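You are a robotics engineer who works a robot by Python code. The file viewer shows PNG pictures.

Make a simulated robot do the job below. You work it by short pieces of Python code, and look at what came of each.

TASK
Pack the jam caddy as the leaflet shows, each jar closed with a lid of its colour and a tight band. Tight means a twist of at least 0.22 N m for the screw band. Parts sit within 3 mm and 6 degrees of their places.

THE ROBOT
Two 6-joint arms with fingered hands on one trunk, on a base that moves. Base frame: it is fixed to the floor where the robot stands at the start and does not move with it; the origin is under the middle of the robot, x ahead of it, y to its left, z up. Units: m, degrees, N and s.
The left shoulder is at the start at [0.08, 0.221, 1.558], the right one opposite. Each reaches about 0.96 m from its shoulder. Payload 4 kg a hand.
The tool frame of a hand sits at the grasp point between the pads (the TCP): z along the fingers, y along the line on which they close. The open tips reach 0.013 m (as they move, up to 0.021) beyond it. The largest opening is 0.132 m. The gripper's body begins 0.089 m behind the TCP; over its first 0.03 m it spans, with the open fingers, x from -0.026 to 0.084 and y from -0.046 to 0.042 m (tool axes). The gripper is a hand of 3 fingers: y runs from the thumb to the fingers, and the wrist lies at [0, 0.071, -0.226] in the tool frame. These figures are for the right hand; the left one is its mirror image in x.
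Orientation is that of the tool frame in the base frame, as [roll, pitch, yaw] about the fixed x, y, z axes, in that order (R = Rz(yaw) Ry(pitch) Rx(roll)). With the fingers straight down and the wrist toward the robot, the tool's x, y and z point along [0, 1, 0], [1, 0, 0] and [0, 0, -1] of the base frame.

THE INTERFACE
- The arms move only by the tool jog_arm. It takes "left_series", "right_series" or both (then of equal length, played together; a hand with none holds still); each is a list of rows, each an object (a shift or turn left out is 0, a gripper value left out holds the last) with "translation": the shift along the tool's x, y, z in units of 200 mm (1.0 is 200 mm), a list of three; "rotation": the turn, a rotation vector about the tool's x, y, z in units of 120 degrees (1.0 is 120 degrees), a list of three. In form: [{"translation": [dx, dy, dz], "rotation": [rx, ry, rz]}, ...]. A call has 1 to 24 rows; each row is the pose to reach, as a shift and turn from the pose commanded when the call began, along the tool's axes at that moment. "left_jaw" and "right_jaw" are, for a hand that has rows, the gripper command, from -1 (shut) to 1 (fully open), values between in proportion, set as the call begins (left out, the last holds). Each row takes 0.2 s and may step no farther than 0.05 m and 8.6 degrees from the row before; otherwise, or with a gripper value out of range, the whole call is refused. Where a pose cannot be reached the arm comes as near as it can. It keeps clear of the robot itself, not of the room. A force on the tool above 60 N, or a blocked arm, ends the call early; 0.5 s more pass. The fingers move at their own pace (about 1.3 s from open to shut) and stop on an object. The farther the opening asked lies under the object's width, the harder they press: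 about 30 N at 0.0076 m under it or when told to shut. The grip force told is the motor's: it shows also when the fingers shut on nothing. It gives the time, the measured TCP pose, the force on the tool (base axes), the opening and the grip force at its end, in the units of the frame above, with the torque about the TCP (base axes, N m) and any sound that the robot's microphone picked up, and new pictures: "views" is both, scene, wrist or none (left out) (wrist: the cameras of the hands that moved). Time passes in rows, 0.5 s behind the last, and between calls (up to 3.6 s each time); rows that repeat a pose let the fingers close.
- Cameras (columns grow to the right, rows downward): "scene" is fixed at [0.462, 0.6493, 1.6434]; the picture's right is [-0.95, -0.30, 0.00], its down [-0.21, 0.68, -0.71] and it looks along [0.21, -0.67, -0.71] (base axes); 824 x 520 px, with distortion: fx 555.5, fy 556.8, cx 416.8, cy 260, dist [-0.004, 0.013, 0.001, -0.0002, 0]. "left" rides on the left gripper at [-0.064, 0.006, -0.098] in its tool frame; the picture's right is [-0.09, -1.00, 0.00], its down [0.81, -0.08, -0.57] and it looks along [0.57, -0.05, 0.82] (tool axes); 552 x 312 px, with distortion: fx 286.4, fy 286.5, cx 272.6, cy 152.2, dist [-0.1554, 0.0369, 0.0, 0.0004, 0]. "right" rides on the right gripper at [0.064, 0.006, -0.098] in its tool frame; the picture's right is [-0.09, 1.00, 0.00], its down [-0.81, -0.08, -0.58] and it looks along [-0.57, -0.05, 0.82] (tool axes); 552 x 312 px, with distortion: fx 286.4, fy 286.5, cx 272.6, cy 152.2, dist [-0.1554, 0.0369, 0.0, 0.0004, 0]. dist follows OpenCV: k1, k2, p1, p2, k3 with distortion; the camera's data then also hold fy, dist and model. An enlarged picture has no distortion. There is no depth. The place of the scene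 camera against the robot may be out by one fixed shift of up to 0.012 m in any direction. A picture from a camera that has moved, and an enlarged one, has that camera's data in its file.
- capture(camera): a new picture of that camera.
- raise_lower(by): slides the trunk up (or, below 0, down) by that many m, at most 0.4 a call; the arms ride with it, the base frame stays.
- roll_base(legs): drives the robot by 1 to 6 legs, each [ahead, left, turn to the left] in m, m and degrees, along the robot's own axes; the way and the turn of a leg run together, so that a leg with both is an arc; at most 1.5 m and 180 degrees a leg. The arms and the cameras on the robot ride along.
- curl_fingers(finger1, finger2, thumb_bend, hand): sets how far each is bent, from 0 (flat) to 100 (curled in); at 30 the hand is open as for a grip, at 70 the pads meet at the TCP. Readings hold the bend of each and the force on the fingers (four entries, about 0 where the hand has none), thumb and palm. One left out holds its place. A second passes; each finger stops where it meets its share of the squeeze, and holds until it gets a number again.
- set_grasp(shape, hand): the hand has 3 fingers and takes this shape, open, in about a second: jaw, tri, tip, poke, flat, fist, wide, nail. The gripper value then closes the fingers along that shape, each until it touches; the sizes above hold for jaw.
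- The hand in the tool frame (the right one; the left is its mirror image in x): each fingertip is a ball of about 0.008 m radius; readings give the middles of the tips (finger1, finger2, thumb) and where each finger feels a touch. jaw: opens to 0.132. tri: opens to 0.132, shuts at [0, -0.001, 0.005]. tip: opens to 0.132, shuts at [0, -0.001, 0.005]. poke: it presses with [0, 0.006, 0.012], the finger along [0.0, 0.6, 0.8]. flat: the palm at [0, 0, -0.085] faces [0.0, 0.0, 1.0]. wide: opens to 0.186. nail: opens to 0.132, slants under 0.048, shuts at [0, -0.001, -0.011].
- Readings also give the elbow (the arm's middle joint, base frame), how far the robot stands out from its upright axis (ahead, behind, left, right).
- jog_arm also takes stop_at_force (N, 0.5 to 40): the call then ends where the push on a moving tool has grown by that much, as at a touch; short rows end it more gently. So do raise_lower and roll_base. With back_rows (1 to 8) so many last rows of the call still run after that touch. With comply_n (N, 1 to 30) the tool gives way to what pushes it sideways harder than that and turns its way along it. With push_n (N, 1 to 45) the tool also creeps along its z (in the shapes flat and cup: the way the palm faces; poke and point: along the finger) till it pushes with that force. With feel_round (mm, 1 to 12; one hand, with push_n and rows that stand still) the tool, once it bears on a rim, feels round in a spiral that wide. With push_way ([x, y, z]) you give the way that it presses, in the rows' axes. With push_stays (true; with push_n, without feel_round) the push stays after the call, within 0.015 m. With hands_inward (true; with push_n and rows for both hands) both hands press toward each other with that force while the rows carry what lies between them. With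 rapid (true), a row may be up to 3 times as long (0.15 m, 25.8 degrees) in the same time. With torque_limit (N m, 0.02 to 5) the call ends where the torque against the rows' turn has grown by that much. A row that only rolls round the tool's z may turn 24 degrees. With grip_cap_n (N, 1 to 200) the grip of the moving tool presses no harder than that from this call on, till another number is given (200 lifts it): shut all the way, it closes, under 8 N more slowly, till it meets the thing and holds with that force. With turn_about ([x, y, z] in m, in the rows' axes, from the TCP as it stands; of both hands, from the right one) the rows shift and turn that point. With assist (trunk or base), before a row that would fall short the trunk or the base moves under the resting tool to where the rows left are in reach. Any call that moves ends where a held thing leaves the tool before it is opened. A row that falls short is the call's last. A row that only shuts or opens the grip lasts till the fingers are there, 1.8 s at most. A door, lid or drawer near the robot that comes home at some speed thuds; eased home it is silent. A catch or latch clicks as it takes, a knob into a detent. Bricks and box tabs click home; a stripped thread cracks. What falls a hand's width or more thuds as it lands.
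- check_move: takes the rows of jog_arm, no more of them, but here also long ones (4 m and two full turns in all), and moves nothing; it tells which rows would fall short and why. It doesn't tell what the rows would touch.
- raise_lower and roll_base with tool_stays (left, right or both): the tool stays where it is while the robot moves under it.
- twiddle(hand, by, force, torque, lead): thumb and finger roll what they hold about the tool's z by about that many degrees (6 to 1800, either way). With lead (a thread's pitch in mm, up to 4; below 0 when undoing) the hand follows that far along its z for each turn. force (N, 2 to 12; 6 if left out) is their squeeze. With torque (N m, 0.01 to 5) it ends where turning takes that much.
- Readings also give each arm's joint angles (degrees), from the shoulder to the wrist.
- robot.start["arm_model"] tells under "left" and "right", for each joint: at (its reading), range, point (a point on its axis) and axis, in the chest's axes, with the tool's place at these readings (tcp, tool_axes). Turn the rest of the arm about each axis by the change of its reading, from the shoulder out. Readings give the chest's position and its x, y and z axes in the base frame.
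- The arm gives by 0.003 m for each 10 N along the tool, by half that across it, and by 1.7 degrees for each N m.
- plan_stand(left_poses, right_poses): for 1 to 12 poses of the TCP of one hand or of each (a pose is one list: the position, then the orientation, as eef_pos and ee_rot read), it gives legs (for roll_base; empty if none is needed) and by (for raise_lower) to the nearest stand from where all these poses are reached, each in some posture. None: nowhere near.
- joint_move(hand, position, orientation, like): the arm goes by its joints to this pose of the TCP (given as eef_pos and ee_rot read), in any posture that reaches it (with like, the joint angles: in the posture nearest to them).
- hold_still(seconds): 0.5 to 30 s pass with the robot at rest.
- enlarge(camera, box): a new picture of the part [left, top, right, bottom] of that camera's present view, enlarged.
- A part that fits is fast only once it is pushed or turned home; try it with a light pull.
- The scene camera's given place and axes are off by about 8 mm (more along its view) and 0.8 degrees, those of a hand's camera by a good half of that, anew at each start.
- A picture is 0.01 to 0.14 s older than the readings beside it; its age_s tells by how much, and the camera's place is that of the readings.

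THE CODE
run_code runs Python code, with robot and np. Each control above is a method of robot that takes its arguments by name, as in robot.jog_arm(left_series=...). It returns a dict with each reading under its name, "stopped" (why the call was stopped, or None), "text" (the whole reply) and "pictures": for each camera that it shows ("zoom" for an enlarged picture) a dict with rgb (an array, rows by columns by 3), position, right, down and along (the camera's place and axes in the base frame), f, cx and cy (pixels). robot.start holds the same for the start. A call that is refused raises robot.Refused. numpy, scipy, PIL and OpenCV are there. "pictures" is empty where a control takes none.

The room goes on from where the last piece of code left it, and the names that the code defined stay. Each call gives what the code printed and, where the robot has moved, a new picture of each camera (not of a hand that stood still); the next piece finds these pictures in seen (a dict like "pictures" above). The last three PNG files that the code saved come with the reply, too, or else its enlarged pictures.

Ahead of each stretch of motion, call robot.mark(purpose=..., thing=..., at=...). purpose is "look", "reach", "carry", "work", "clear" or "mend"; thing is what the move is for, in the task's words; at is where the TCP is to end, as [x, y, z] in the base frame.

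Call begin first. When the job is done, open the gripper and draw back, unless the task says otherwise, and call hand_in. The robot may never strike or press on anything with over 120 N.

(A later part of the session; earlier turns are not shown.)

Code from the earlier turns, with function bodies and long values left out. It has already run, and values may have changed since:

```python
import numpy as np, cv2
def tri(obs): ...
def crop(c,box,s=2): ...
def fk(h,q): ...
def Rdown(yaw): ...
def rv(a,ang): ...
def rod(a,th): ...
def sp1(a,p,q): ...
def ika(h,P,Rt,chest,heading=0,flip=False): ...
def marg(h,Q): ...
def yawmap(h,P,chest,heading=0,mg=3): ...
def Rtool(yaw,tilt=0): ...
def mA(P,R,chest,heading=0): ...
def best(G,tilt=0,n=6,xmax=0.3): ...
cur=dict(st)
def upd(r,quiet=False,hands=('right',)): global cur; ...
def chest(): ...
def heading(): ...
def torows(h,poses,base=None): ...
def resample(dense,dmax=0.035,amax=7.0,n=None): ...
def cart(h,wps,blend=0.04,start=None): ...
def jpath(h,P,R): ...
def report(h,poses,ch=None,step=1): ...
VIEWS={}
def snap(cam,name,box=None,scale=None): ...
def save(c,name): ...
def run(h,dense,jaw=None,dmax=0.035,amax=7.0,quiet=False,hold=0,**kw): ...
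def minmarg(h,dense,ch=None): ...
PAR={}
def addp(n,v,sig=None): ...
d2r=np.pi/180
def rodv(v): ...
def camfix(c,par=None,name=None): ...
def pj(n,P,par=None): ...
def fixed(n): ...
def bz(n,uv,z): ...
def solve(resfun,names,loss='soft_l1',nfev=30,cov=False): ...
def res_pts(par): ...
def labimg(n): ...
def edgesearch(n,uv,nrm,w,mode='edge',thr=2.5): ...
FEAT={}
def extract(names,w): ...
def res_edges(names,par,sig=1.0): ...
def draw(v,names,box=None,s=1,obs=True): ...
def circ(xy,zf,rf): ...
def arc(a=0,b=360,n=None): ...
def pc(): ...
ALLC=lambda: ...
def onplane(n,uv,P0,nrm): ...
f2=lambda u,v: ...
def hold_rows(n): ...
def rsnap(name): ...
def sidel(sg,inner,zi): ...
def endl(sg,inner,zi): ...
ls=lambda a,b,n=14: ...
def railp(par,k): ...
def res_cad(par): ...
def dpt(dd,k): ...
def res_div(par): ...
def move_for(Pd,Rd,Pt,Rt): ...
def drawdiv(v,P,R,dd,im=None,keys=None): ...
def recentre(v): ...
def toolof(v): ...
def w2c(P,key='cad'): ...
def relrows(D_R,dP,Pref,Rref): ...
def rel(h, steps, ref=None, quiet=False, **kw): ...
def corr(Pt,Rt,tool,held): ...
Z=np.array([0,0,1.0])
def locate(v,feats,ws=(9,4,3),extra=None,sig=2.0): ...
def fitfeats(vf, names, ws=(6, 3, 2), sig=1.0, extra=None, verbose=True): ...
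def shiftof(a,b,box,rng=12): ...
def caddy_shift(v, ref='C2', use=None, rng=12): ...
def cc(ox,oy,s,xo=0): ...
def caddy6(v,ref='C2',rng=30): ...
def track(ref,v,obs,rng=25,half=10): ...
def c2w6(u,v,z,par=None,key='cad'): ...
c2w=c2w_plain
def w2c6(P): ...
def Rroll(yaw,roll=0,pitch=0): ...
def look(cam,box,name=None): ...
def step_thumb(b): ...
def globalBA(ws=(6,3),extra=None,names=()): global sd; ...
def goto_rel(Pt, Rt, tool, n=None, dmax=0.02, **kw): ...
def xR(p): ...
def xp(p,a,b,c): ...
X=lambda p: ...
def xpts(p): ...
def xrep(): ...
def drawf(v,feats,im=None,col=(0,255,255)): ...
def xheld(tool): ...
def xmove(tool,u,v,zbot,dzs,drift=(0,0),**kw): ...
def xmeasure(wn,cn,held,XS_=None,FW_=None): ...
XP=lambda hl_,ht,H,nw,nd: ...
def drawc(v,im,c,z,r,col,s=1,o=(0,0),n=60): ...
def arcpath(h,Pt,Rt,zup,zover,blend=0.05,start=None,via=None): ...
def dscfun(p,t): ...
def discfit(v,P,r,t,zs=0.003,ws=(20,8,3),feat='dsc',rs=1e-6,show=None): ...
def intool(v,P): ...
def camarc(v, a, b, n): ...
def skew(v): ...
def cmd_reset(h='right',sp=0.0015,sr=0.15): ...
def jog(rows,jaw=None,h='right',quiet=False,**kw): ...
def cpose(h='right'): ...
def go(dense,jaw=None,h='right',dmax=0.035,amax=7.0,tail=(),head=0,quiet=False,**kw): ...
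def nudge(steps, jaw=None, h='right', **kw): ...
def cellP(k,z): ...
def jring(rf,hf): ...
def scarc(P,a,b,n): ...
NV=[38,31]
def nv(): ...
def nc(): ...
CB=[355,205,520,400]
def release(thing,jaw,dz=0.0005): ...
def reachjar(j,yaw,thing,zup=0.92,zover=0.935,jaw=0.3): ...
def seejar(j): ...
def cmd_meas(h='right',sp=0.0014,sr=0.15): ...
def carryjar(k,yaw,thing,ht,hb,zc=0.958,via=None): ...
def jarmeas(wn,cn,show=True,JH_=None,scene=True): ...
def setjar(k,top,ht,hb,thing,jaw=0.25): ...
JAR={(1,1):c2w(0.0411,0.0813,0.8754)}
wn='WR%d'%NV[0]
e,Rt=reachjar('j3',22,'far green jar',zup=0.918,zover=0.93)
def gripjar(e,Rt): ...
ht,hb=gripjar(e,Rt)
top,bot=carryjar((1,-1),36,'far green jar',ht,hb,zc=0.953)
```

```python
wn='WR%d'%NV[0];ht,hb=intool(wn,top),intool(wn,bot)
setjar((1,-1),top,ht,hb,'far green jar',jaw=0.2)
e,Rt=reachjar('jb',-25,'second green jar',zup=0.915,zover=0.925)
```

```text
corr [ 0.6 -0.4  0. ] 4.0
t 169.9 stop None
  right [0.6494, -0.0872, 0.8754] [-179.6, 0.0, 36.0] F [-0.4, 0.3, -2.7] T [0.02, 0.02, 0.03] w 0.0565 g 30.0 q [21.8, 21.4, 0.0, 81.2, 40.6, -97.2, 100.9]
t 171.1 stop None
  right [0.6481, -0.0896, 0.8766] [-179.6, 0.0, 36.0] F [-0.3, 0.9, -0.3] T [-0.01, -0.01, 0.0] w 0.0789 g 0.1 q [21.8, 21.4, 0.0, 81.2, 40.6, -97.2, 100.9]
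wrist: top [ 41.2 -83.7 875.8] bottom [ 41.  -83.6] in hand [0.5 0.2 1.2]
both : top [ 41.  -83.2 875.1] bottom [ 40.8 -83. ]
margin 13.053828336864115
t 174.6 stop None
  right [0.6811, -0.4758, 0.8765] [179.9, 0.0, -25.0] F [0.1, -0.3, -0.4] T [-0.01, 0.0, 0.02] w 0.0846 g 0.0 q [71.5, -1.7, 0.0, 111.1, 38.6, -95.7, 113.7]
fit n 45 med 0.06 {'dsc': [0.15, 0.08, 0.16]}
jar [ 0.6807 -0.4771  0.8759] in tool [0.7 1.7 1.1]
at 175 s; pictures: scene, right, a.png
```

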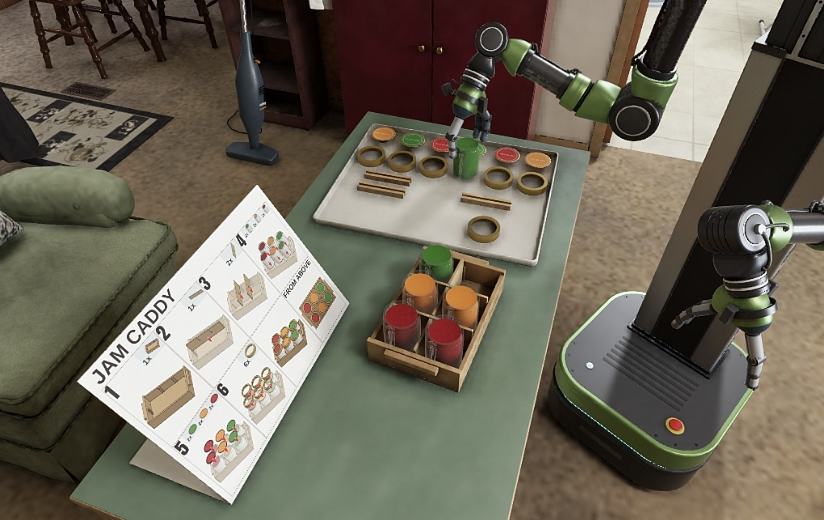

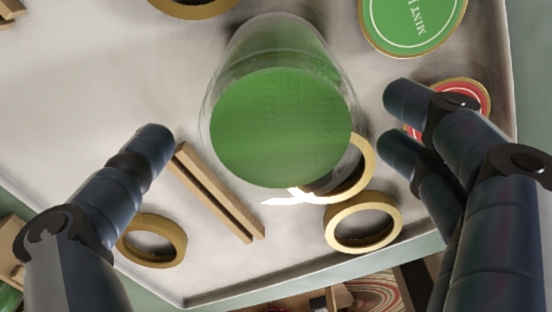

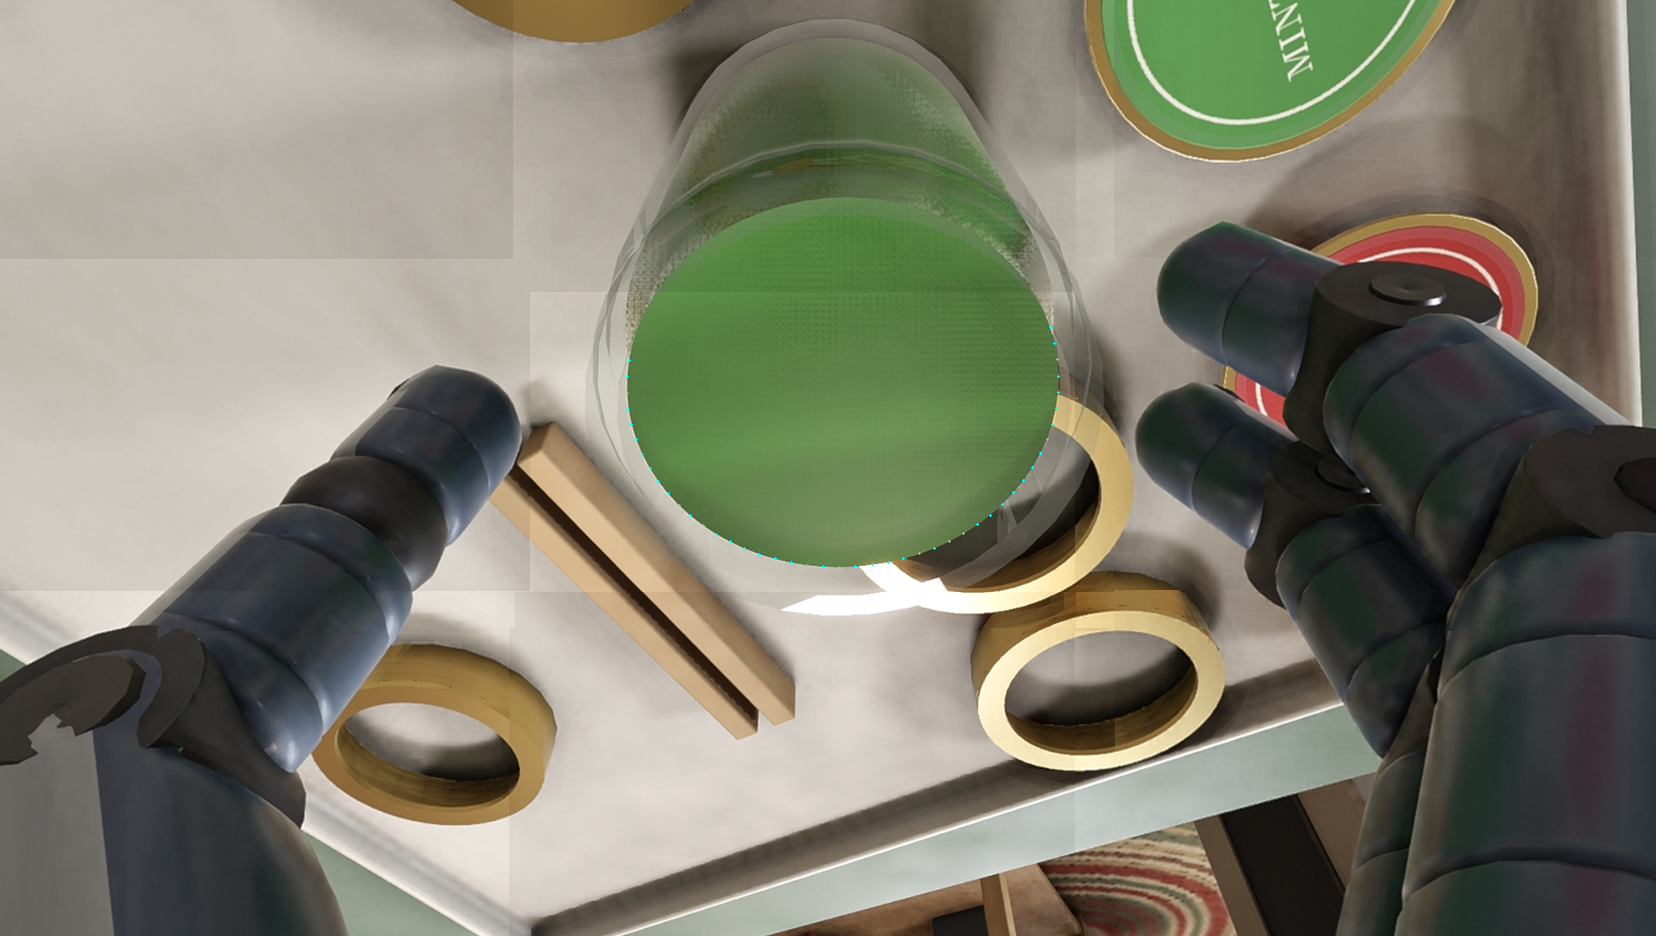

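```python
ht,hb=gripjar(e,Rt);print(ht,hb)
assert np.linalg.norm((ht-hb)[:2])<0.003
top,bot=carryjar((-1,-1),32,'second green jar',ht,hb,zc=0.952,via=[(c2w(-0.043,-0.18,0.958),Rdown(18))])
```

```text
t 176.3 stop None
  right [0.6808, -0.4746, 0.8769] [179.8, 0.0, -25.0] F [-0.3, -0.3, 0.8] T [-0.08, 0.02, 0.03] w 0.0566 g 29.8 q [71.4, -1.7, 0.0, 111.1, 38.4, -95.6, 113.7]
[[0.0121, 0.038, 0.0048], [-0.0127, 0.0374, 0.0048], [0.0004, -0.0347, 0.003]] [13.9, 14.0, 0.1, 0.1, 27.9, 0.0]
wrist: top [ 114.8 -465.2  876.9] bottom [ 115.  -464.1] in hand [0.6 2.7 0.4]
[0.0006 0.0027 0.0004] [0.0005 0.0017 0.0004]
margin 10.268526951526795
t 181.4 stop None
  right [0.5653, -0.0782, 0.879] [179.9, 0.0, 32.0] F [0.5, -0.1, -4.8] T [0.01, 0.0, 0.01] w 0.0568 g 30.2 q [13.9, 12.5, 0.0, 94.5, 38.3, -93.2, 112.6]
wrist: top [-41.1 -83.1 879.4] bottom [-43.  -81.9] in hand [0.8 2.8 0.4]
both : top [-41.1 -82.9 879.1] bottom [-43.1 -81.7]
at 181 s; pictures: scene, right, a.png
```

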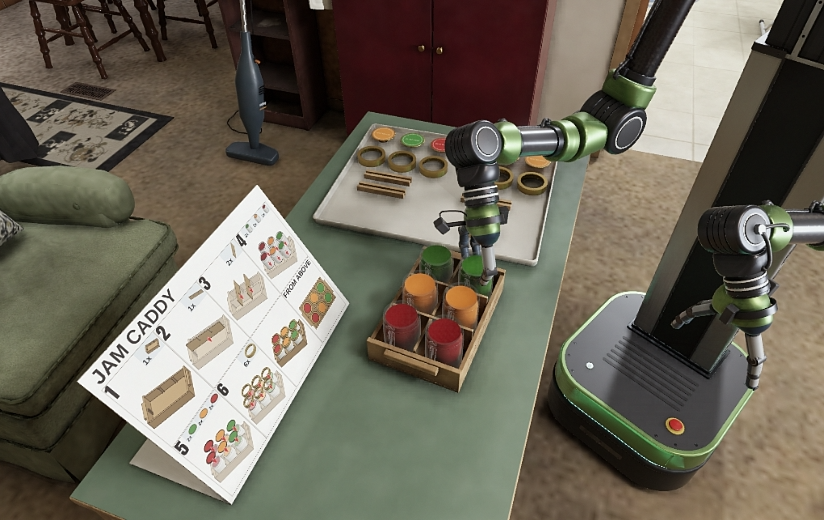

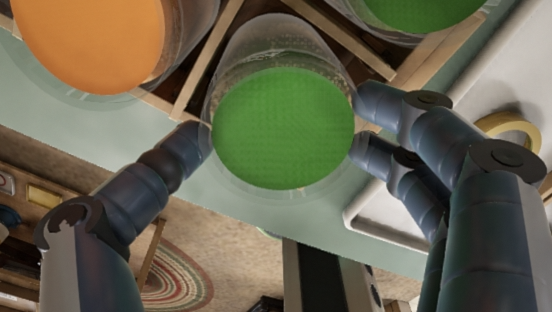

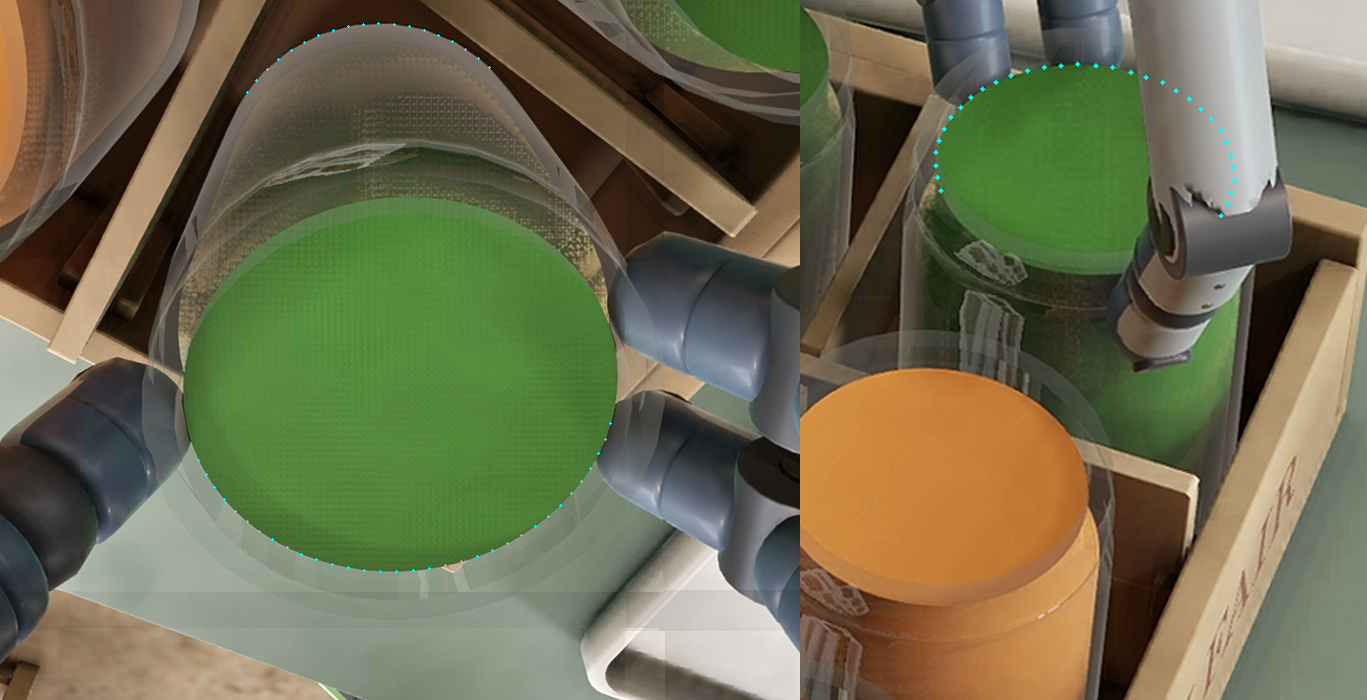

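```python
wn='WR%d'%NV[0];ht,hb=intool(wn,top),intool(wn,bot)
setjar((-1,-1),top,ht,hb,'second green jar',jaw=0.2)
save(crop(VIEWS['T5'],[400,100,960,330],3),'a.png')
for v in ['WR2','WR3','WR4','WR5','WR7']:
    print(v,np.round(VIEWS[v]['position'],3),[ (l,np.round(pj(v,np.r_[PAR[l],0.802])).tolist()) for l in ('l1','l2','l3','l4','l5','l6')])
v='WR%d'%(NV[0]-3);print(v);save(crop(VIEWS[v],[1060,0,1560,330],3),'b.png')
```

```text
corr [ 1.1 -0.6  0. ] 4.2
t 182.2 stop None
  right [0.5672, -0.0786, 0.8757] [179.9, 0.0, 32.0] F [-0.2, 0.1, -2.6] T [-0.01, 0.0, 0.0] w 0.0568 g 30.3 q [14.1, 12.4, 0.0, 94.0, 38.4, -92.9, 112.1]
t 183.5 stop None
  right [0.5666, -0.0795, 0.8756] [179.9, 0.0, 32.0] F [-0.3, 0.3, 0.0] T [0.03, 0.01, 0.01] w 0.0797 g 0.0 q [14.1, 12.4, 0.0, 93.8, 38.3, -92.8, 111.9]
wrist: top [-41.8 -83.  875.6] bottom [-42.  -82.9] in hand [ 0.5  0.6 -0.3]
both : top [-41.7 -82.7 875.3] bottom [-41.9 -82.6]
WR2 [ 0.429 -0.131  1.131] [('l1', [2691.0, 61.0]), ('l2', [2359.0, 186.0]), ('l3', [2075.0, 305.0]), ('l4', [1832.0, 406.0]), ('l5', [1611.0, 498.0]), ('l6', [1439.0, 569.0])]
WR3 [ 0.68  -0.409  1.168] [('l1', [1632.0, -2256.0]), ('l2', [1439.0, -1224.0]), ('l3', [1352.0, -630.0]), ('l4', [1294.0, -239.0]), ('l5', [1252.0, 52.0]), ('l6', [1222.0, 245.0])]
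WR4 [ 0.681 -0.408  1.029] [('l1', [5466.0, -12020.0]), ('l2', [2410.0, -2862.0]), ('l3', [1856.0, -1065.0]), ('l4', [1616.0, -289.0]), ('l5', [1478.0, 162.0]), ('l6', [1397.0, 420.0])]
WR5 [ 0.67  -0.382  0.939] [('l1', [-1758.0, 5217.0]), ('l2', [-24523.0, 36371.0]), ('l3', [4305.0, -2908.0]), ('l4', [2529.0, -490.0]), ('l5', [1967.0, 279.0]), ('l6', [1720.0, 612.0])]
WR7 [0.63  0.062 1.007] [('l1', [1567.0, 1053.0]), ('l2', [1410.0, 1062.0]), ('l3', [1258.0, 1075.0]), ('l4', [1112.0, 1087.0]), ('l5', [963.0, 1100.0]), ('l6', [835.0, 1110.0])]
WR56
at 183 s; pictures: scene, right, a.png, b.png
```

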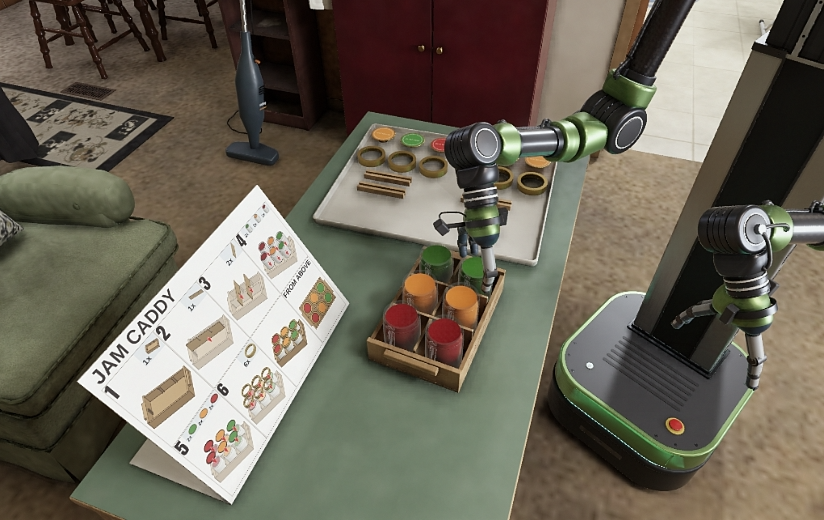

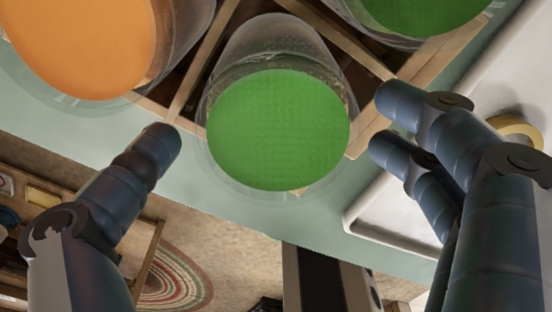

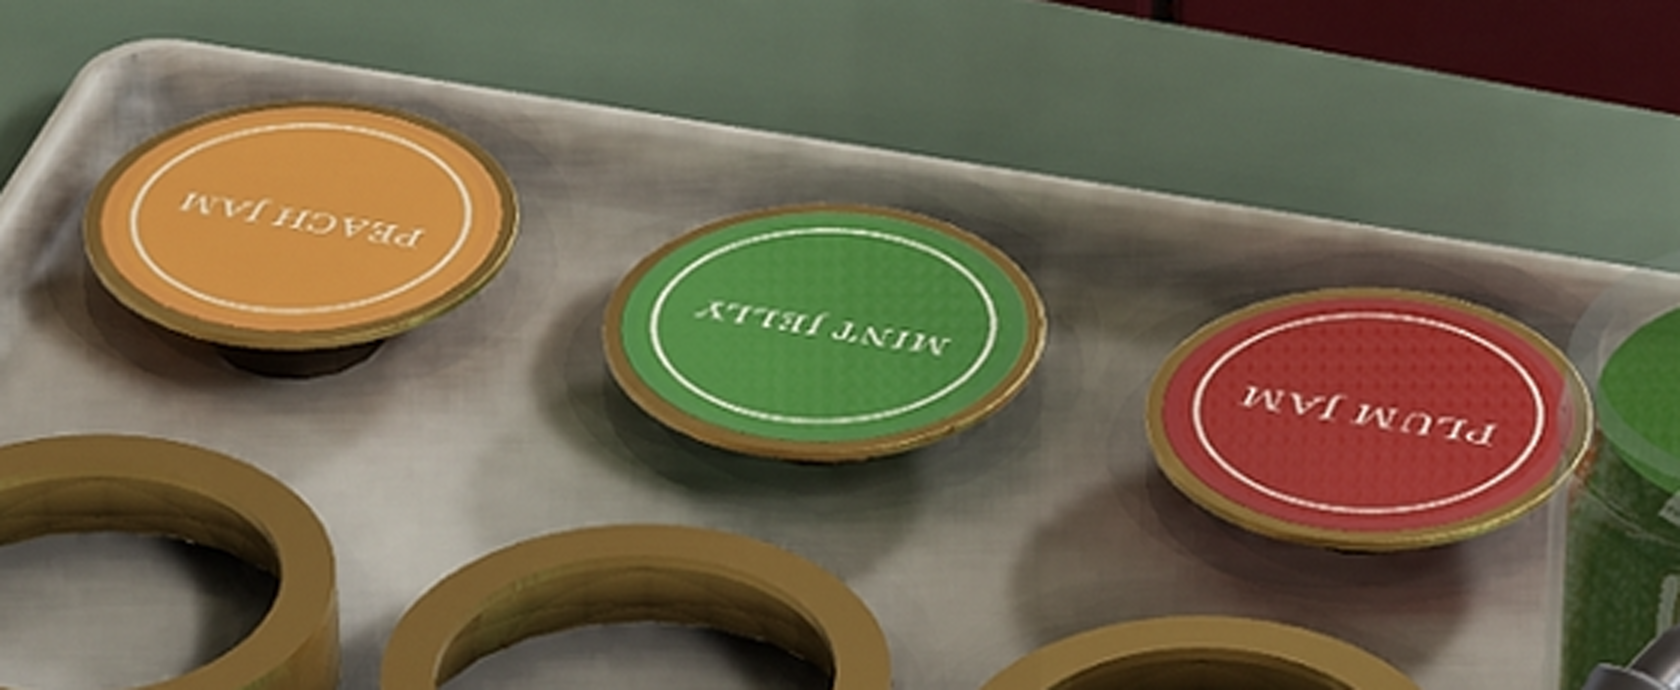

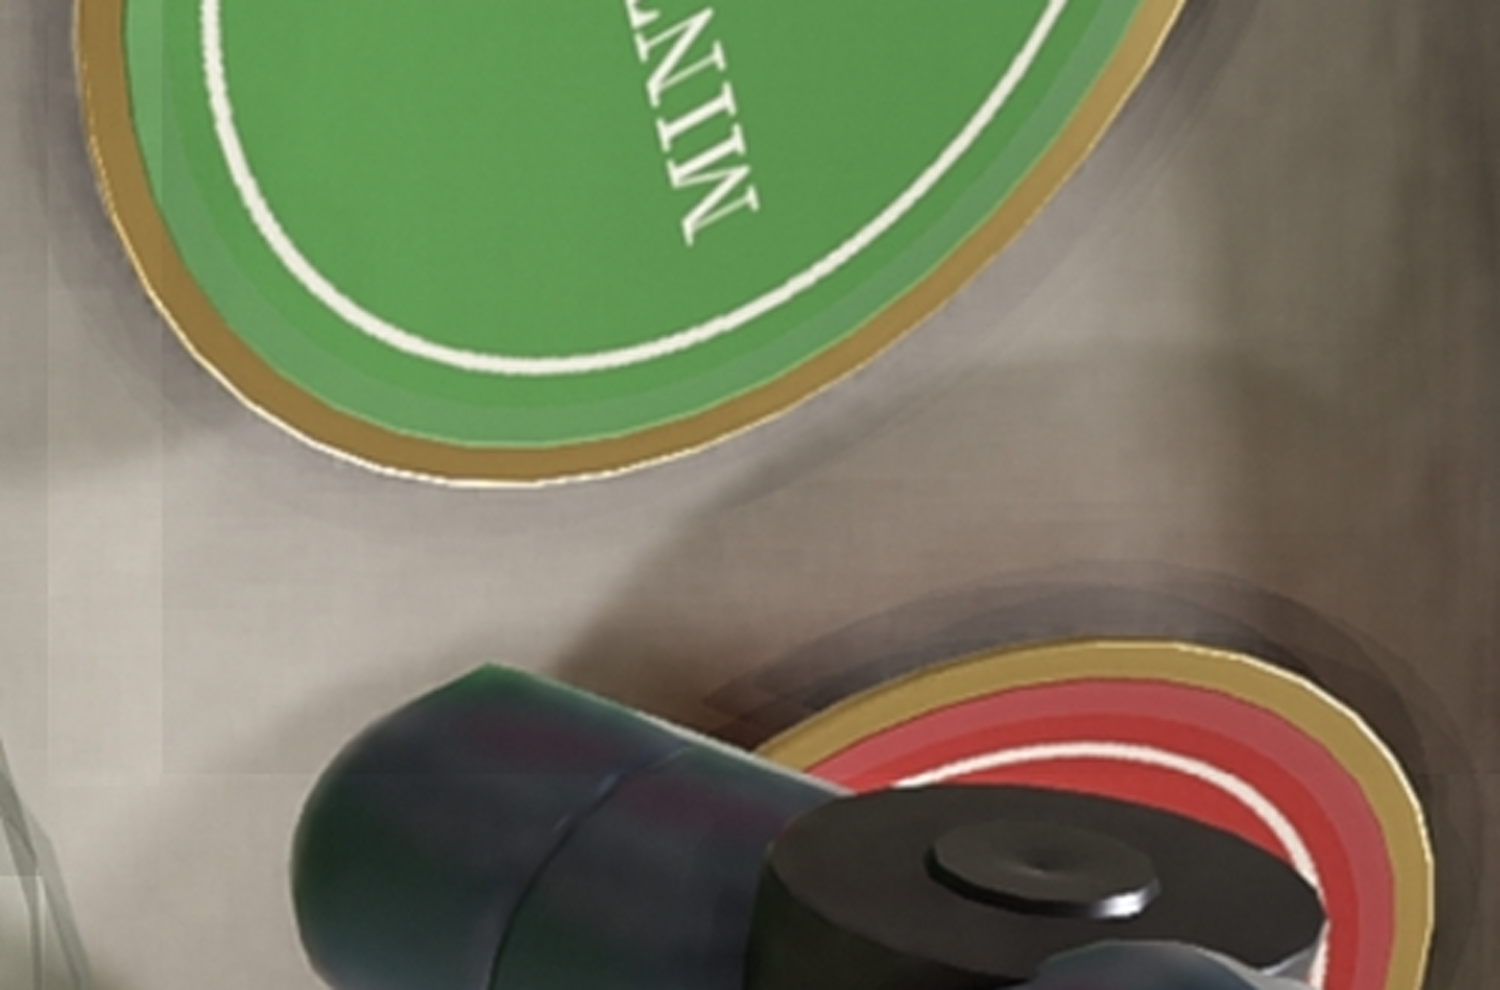

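```python
print({k:np.round(w2c(v)*1000,1).tolist() for k,v in JAR.items()})
def yawrange(h,P,ch,hd,mg=2):
    ys=np.arange(-180,180,2);ok=np.array([marg(h,ika(h,P,Rdown(y),ch,hd)[0])>mg for y in ys]);out=[];s=None
    for y,o in zip(ys,ok):
        if o and s is None: s=y
        if not o and s is not None: out.append((int(s),int(y-2)));s=None
    if s is not None: out.append((int(s),178))
    return out
for dz in (0,-0.02,-0.04):
    ch=chest()+Z*dz;print('chest',ch[2])
    for k in JAR: print('  ',k,[yawrange('right',cellP(k,z),ch,heading())[-1] for z in (0.875,0.885,0.915)])
    for l in ('l1','l2','l3','l4','l5','l6','b0','b1','b2','b3','b5','b6'): print('  ',l,[yawrange('right',np.r_[PAR[l],z],ch,heading())[-2:] for z in (0.80,0.86)])
# tray rim, from the wrist view by the last jar and the scene view
for uv in [(1626,20),(1634,220),(1640,400)]:
    print([np.round(bz('WR56',uv,z)[:2],4).tolist() for z in (0.795,0.80,0.805)])
for uv in [(400+500/3,100+92/3),(400+1100/3,100+182/3),(400+1500/3,100+243/3)]:
    print([np.round(bz('T5',uv,z)[:2],4).tolist() for z in (0.795,0.80,0.805)])
```

```text
{(1, 1): [41.1, 81.3, 875.4], (-1, 1): [-41.0, 83.0, 875.3], (1, 0): [40.9, 0.1, 875.0], (-1, 0): [-40.7, -0.7, 874.9], (1, -1): [41.0, -83.2, 875.1], (-1, -1): [-41.7, -82.7, 875.3]}
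chest 1.4004
   (1, 1) [(-26, 42), (-26, 46), (-26, 56)]
   (-1, 1) [(-20, 76), (-18, 80), (-18, 92)]
   (1, 0) [(178, 178), (170, 174), (-28, 78)]
   (-1, 0) [(-22, 84), (-22, 82), (-20, 74)]
   (1, -1) [(-34, 66), (-34, 64), (-32, 56)]
   (-1, -1) [(-26, 66), (-26, 64), (-24, 58)]
   l1 [[(-158, -106), (-92, -38)], [(-90, -12), (176, 178)]]
   l2 [[(-92, 36), (126, 178)], [(-90, 24), (138, 178)]]
   l3 [[(-92, 20), (138, 178)], [(-92, 4), (154, 178)]]
   l4 [[(-96, 8), (146, 178)], [(-94, -6), (160, 178)]]
   l5 [[(-100, -2), (148, 178)], [(-98, -14), (160, 178)]]
   l6 [[(-106, -8), (144, 178)], [(-106, -22), (156, 178)]]
   b0 [[(-164, -64), (-48, 52)], [(-150, -64), (-48, 38)]]
   b1 [[(-156, -96), (-82, -22)], [(-82, 4), (178, 178)]]
   b2 [[(-82, 56), (124, 178)], [(-80, 30), (150, 178)]]
   b3 [[(-82, 30), (150, 178)], [(-80, 14), (168, 178)]]
   b5 [[(-82, 16), (166, 178)], [(-82, 2), (178, 178)]]
   b6 [[(-84, 14), (166, 178)], [(-180, -96), (-82, 2)]]
chest 1.3804
   (1, 1) [(-26, 50), (-26, 52), (-26, 62)]
   (-1, 1) [(-18, 84), (-18, 88), (-18, 100)]
   (1, 0) [(158, 158), (-28, 82), (-28, 70)]
   (-1, 0) [(-22, 78), (-22, 76), (-20, 68)]
   (1, -1) [(-34, 60), (-32, 58), (-32, 52)]
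   (-1, -1) [(-26, 62), (-24, 60), (-24, 54)]
   l1 [[(-168, -106), (-90, -28)], [(-90, -4), (168, 178)]]
   l2 [[(-90, 54), (108, 178)], [(-90, 16), (146, 178)]]
   l3 [[(-92, 14), (144, 178)], [(-92, 0), (160, 178)]]
   l4 [[(-94, 2), (152, 178)], [(-94, -10), (164, 178)]]
   l5 [[(-100, -6), (152, 178)], [(-98, -18), (164, 178)]]
   l6 [[(-106, -12), (148, 178)], [(-106, -26), (160, 178)]]
   b0 [[(-160, -64), (-48, 48)], [(-146, -66), (-48, 34)]]
   b1 [[(-166, -96), (-82, -12)], [(-80, 12), (170, 178)]]
   b2 [[(-180, -98), (-82, 178)], [(-80, 24), (158, 178)]]
   b3 [[(-82, 24), (156, 178)], [(-80, 10), (172, 178)]]
   b5 [[(-82, 12), (170, 178)], [(-178, -98), (-80, -2)]]
   b6 [[(-84, 10), (172, 178)], [(-176, -96), (-82, -4)]]
chest 1.3604
   (1, 1) [(-26, 56), (-26, 58), (-24, 68)]
   (-1, 1) [(-18, 92), (-18, 96), (106, 108)]
   (1, 0) [(-28, 78), (-28, 74), (-28, 66)]
   (-1, 0) [(-20, 74), (-20, 72), (-20, 64)]
   (1, -1) [(-32, 56), (-32, 54), (-32, 48)]
   (-1, -1) [(-24, 58), (-24, 56), (-24, 50)]
   l1 [[(-176, -106), (-90, -20)], [(-90, 4), (160, 178)]]
   l2 [[(-90, 38), (124, 178)], [(-90, 10), (152, 178)]]
   l3 [[(-92, 8), (150, 178)], [(-90, -4), (164, 178)]]
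   l4 [[(-94, -2), (156, 178)], [(-94, -14), (168, 178)]]
   l5 [[(-98, -10), (156, 178)], [(-98, -22), (168, 178)]]
   l6 [[(-106, -18), (152, 178)], [(-104, -30), (164, 178)]]
   b0 [[(-154, -64), (-48, 42)], [(-142, -66), (-46, 30)]]
   b1 [[(-174, -98), (-82, -4)], [(-80, 20), (162, 178)]]
   b2 [[(-80, 40), (140, 178)], [(-80, 18), (164, 178)]]
   b3 [[(-80, 18), (162, 178)], [(-80, 6), (176, 178)]]
   b5 [[(-82, 8), (174, 178)], [(-174, -98), (-80, -6)]]
   b6 [[(-82, 6), (176, 178)], [(-172, -96), (-82, -8)]]
[[0.6364, -0.6219], [0.6392, -0.6186], [0.642, -0.6153]]
[[0.592, -0.6224], [0.5961, -0.619], [0.6001, -0.6157]]
[[0.5401, -0.6226], [0.5456, -0.6193], [0.5511, -0.6159]]
[[0.9182, -0.6205], [0.9155, -0.6129], [0.9128, -0.6054]]
[[0.8218, -0.6223], [0.8197, -0.6148], [0.8175, -0.6073]]
[[0.7588, -0.6233], [0.757, -0.6158], [0.7552, -0.6083]]
at 183 s; pictures: none, as the robot has not moved
```

```python
u=pj('T1',np.r_[PAR['l6'],0.802]).astype(int);print(u)
save(crop(VIEWS['T1'],[u[0]-260,u[1]-120,u[0]+180,u[1]+200],3.5),'a.png')
for v in ('WR4','WR5'):
    u=pj(v,np.r_[PAR['l6'],0.802]).astype(int);print(v,u)
save(crop(VIEWS['WR4'],[1150,60,1656,700],2),'b.png')
save(crop(VIEWS['WR56'],[900,500,1656,936],2),'c.png')
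```

```text
[1425  328]
WR4 [1396  419]
WR5 [1719  612]
at 183 s; pictures: a.png, b.png, c.png
```

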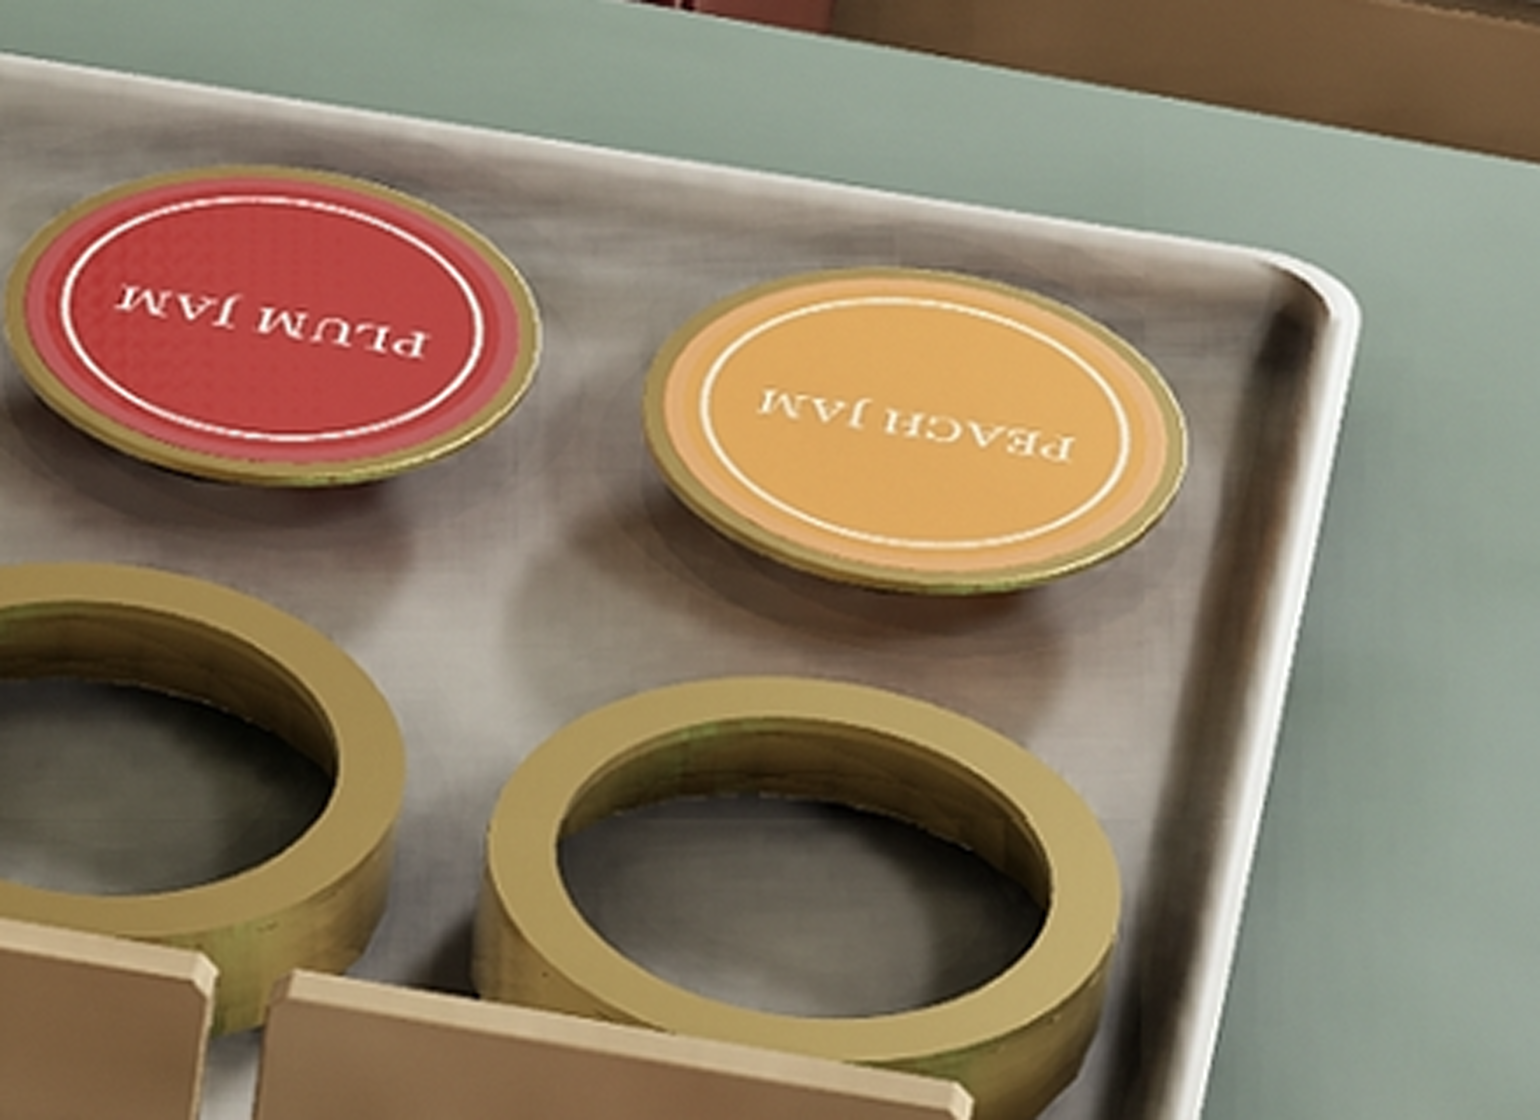

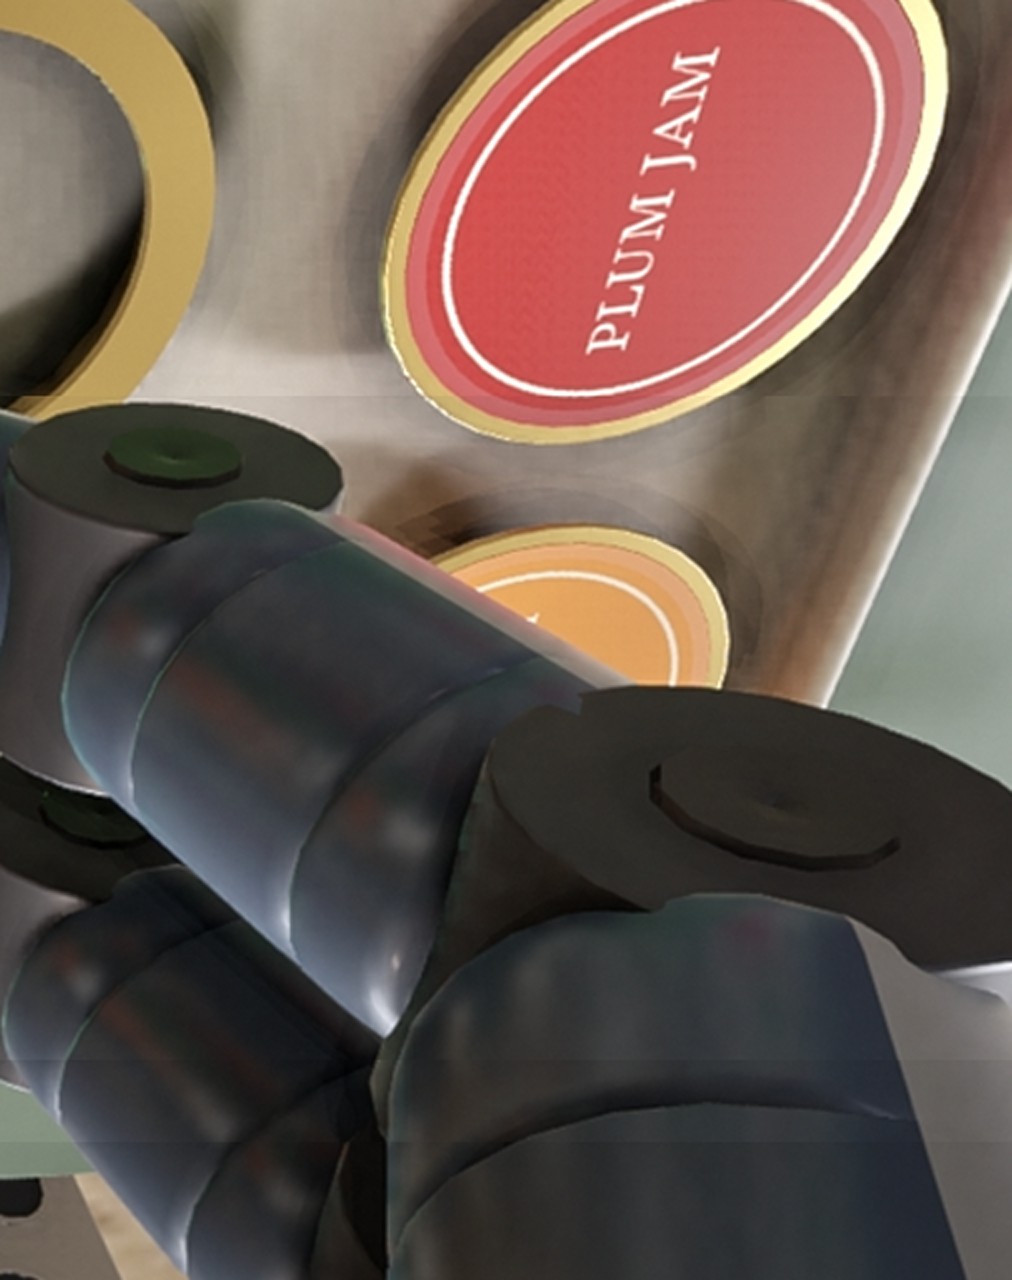

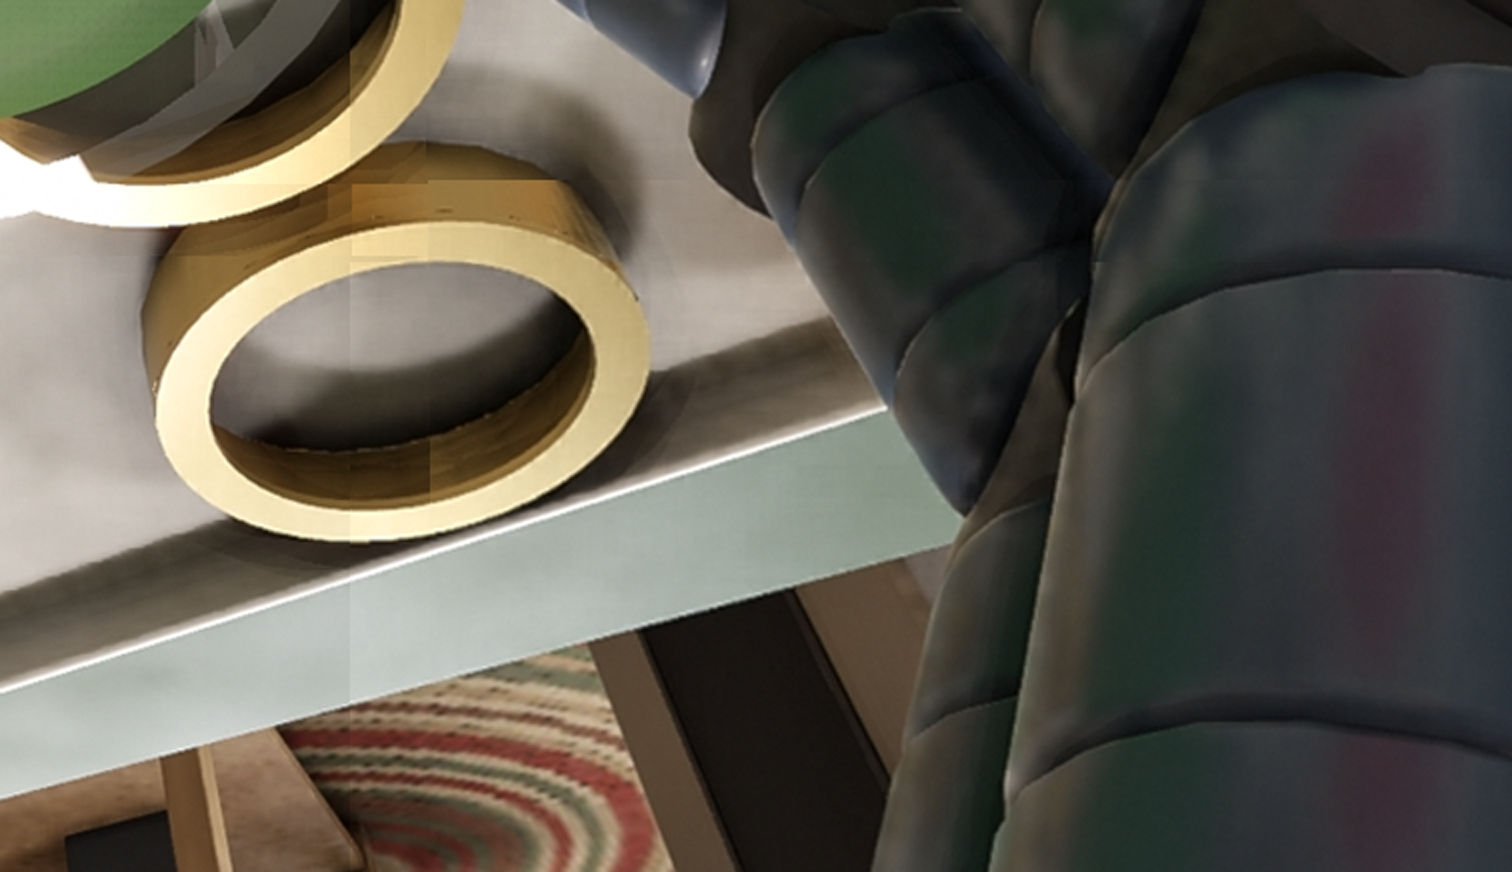

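```python
o=np.array([1425-260,328-120]);f=lambda x,y:(o[0]+x/3.5,o[1]+y/3.5)
print('rear silhouette',[np.round(bz('T1',f(900,192),z)[:2],4).tolist() for z in (0.795,0.798,0.80)])
print('rear WR4',[np.round(bz('WR4',(1150+920/2,60+500/2),z)[:2],4).tolist() for z in (0.795,0.798,0.80)])
print('left outer',[np.round(bz('T1',f(1322,520),z)[:2],4).tolist() for z in (0.795,0.798,0.80)])
print('left inner',[np.round(bz('T1',f(1290,520),z)[:2],4).tolist() for z in (0.795,0.798,0.80)])
print('left WR56',[np.round(bz('WR56',(900+800/2,500+437/2),z)[:2],4).tolist() for z in (0.795,0.798,0.80)])
# lid's outer radius
addp('lidr',[0.0327,0.0003],[0.002,0.0005])
for l in ('l1','l2','l3','l4','l5','l6'):
    FEAT[l+'o']=(circ(l,lambda p:p['lid'][0]-p['lidr'][1],lambda p:p['lidr'][0]),{},'edge')
print(PAR['lid'])
vf={'T1':{l+'o':np.radians(np.linspace(170,370,21)) for l in('l1','l2','l5','l6')},'WR56':{'l4o':np.radians(np.linspace(110,250,21)),'l4w':np.radians(np.linspace(110,250,21))}}
fitfeats(vf,['lidr','v_WR56'],ws=(4,2));print(PAR['lidr'])
save(crop(dict(rgb=drawf('WR56',vf['WR56'])),[1060,0,1560,200],3),'a.png')
```

```text
rear silhouette [[0.5214, -0.6252], [0.5211, -0.6207], [0.521, -0.6177]]
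rear WR4 [[0.5392, -0.6236], [0.541, -0.6208], [0.5422, -0.6189]]
left outer [[0.4619, -0.5701], [0.4618, -0.5658], [0.4618, -0.5629]]
left inner [[0.4656, -0.569], [0.4655, -0.5647], [0.4655, -0.5618]]
left WR56 [[0.4572, -0.5248], [0.4619, -0.5245], [0.465, -0.5243]]
[0.8021 0.032  0.0254]
fit n 118 med 0.51 {'lidr': [0.07, 0.12]}
[0.0329 0.0004]
at 183 s; pictures: a.png
```

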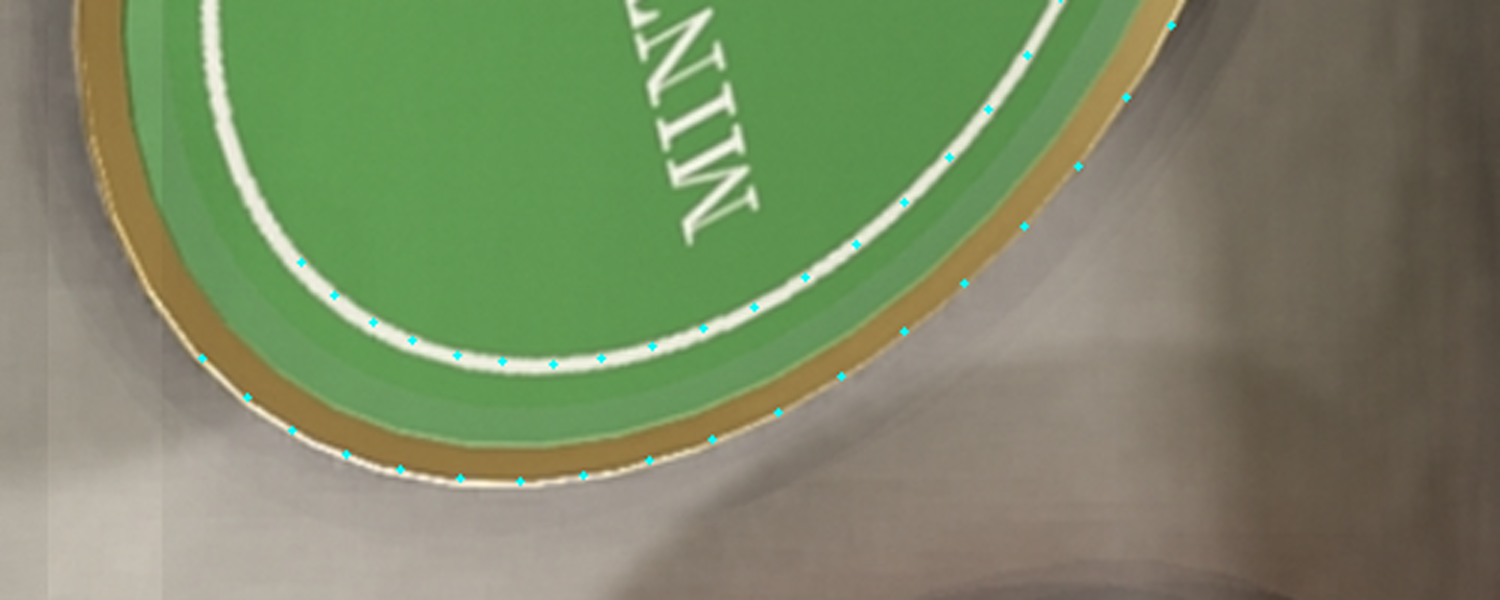

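```python
addp('lp',[0.5,-0.5,0.8],[0.01,0.01,0.003]);addp('lt',[0,0],[0.05,0.05])
def lring(r,dz=0):
    def fun(p,t):
        c,s=r*np.cos(t),r*np.sin(t)
        return p['lp']+np.stack([c,s,dz+p['lt'][0]*c+p['lt'][1]*s],1)
    return fun
FEAT['Lw']=(lring(0.0254),{},'ridge');FEAT['Lo']=(lring(0.0329,-0.0004),{},'edge')
def lidfit(wn,P,tilt=False,ws=(25,8,3),show='a.png',zs=0.004):
    addp('lp',P,[0.01,0.01,zs]);addp('lt',[0,0],[0.05,0.05])
    fw={'Lw':camarc(wn,0,354,60)}
    fitfeats({wn:fw},['lp'],ws=ws[:2],sig=3,verbose=False)
    fitfeats({wn:fw},['lp']+(['lt'] if tilt else []),ws=(ws[1],ws[2]),sig=1)
    if show: save(drawf(wn,fw),show)
    e=intool(wn,PAR['lp']);print('lid',PAR['lp'],'in tool',np.round(e*1000,1),'tilt',np.round(PAR['lt']/d2r,2))
    return e
def wsnap():
    wn=nv();rsnap(wn);PAR['v_'+wn]=recentre(wn).copy();return wn
def csnap():
    cn=nc();snap('scene',cn,CB);return cn
LH=np.array([0,0.0012,0.0032])
def reachlid(l,yaw,thing,zup=0.912,jaw=0.10,zs=0.822):
    Rt=Rdown(yaw);Pt=np.r_[PAR[l]+[0,-0.0005],zs]-Rt@np.r_[LH[:2],0]
    P0,R0=cpose()
    dense=arcpath('right',Pt,Rt,zup,0.85,blend=0.025,start=(P0,R0),via=[(np.r_[P0[:2]+(Pt-P0)[:2]*np.clip((P0[1]+0.17)/(P0[1]-Pt[1]),0.15,0.6),zup],float(np.clip((P0[1]+0.17)/(P0[1]-Pt[1]),0.15,0.6)))])
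    m=minmarg('right',dense);print('margin',m);assert m>2
    robot.mark(purpose='reach',thing=thing,at=[float(x) for x in np.r_[Pt[:2],0.805]])
    go(dense,jaw=jaw)
    wn=wsnap();e=lidfit(wn,np.r_[PAR[l],0.8021]);return e,toolof(wn)[1]
e,Rt=reachlid('l6',-40,'near orange lid',jaw=0.12)
cn=csnap();save(VIEWS[cn]['rgb'],'b.png');print(cur['right_fingertips'])
```

```text
margin 5.759720118342102
t 188.2 stop None
  right [0.5133, -0.5649, 0.8234] [179.9, -0.1, -39.8] F [0.0, 0.4, 0.0] T [-0.01, -0.01, 0.01] w 0.0739 g 0.2 q [100.7, -24.1, 0.0, 121.3, 40.1, -95.1, 95.0]
fit n 60 med 0.24 {'lp': [0.05, 0.04, 0.11]}
lid [ 0.5119 -0.5671  0.8025] in tool [-0.   2.7 20. ] tilt [0. 0.]
[[0.0119, 0.044, 0.0045], [-0.0118, 0.0454, 0.0052], [0.0001, -0.0459, 0.0038]]
at 188 s; pictures: scene, right, a.png, b.png
```

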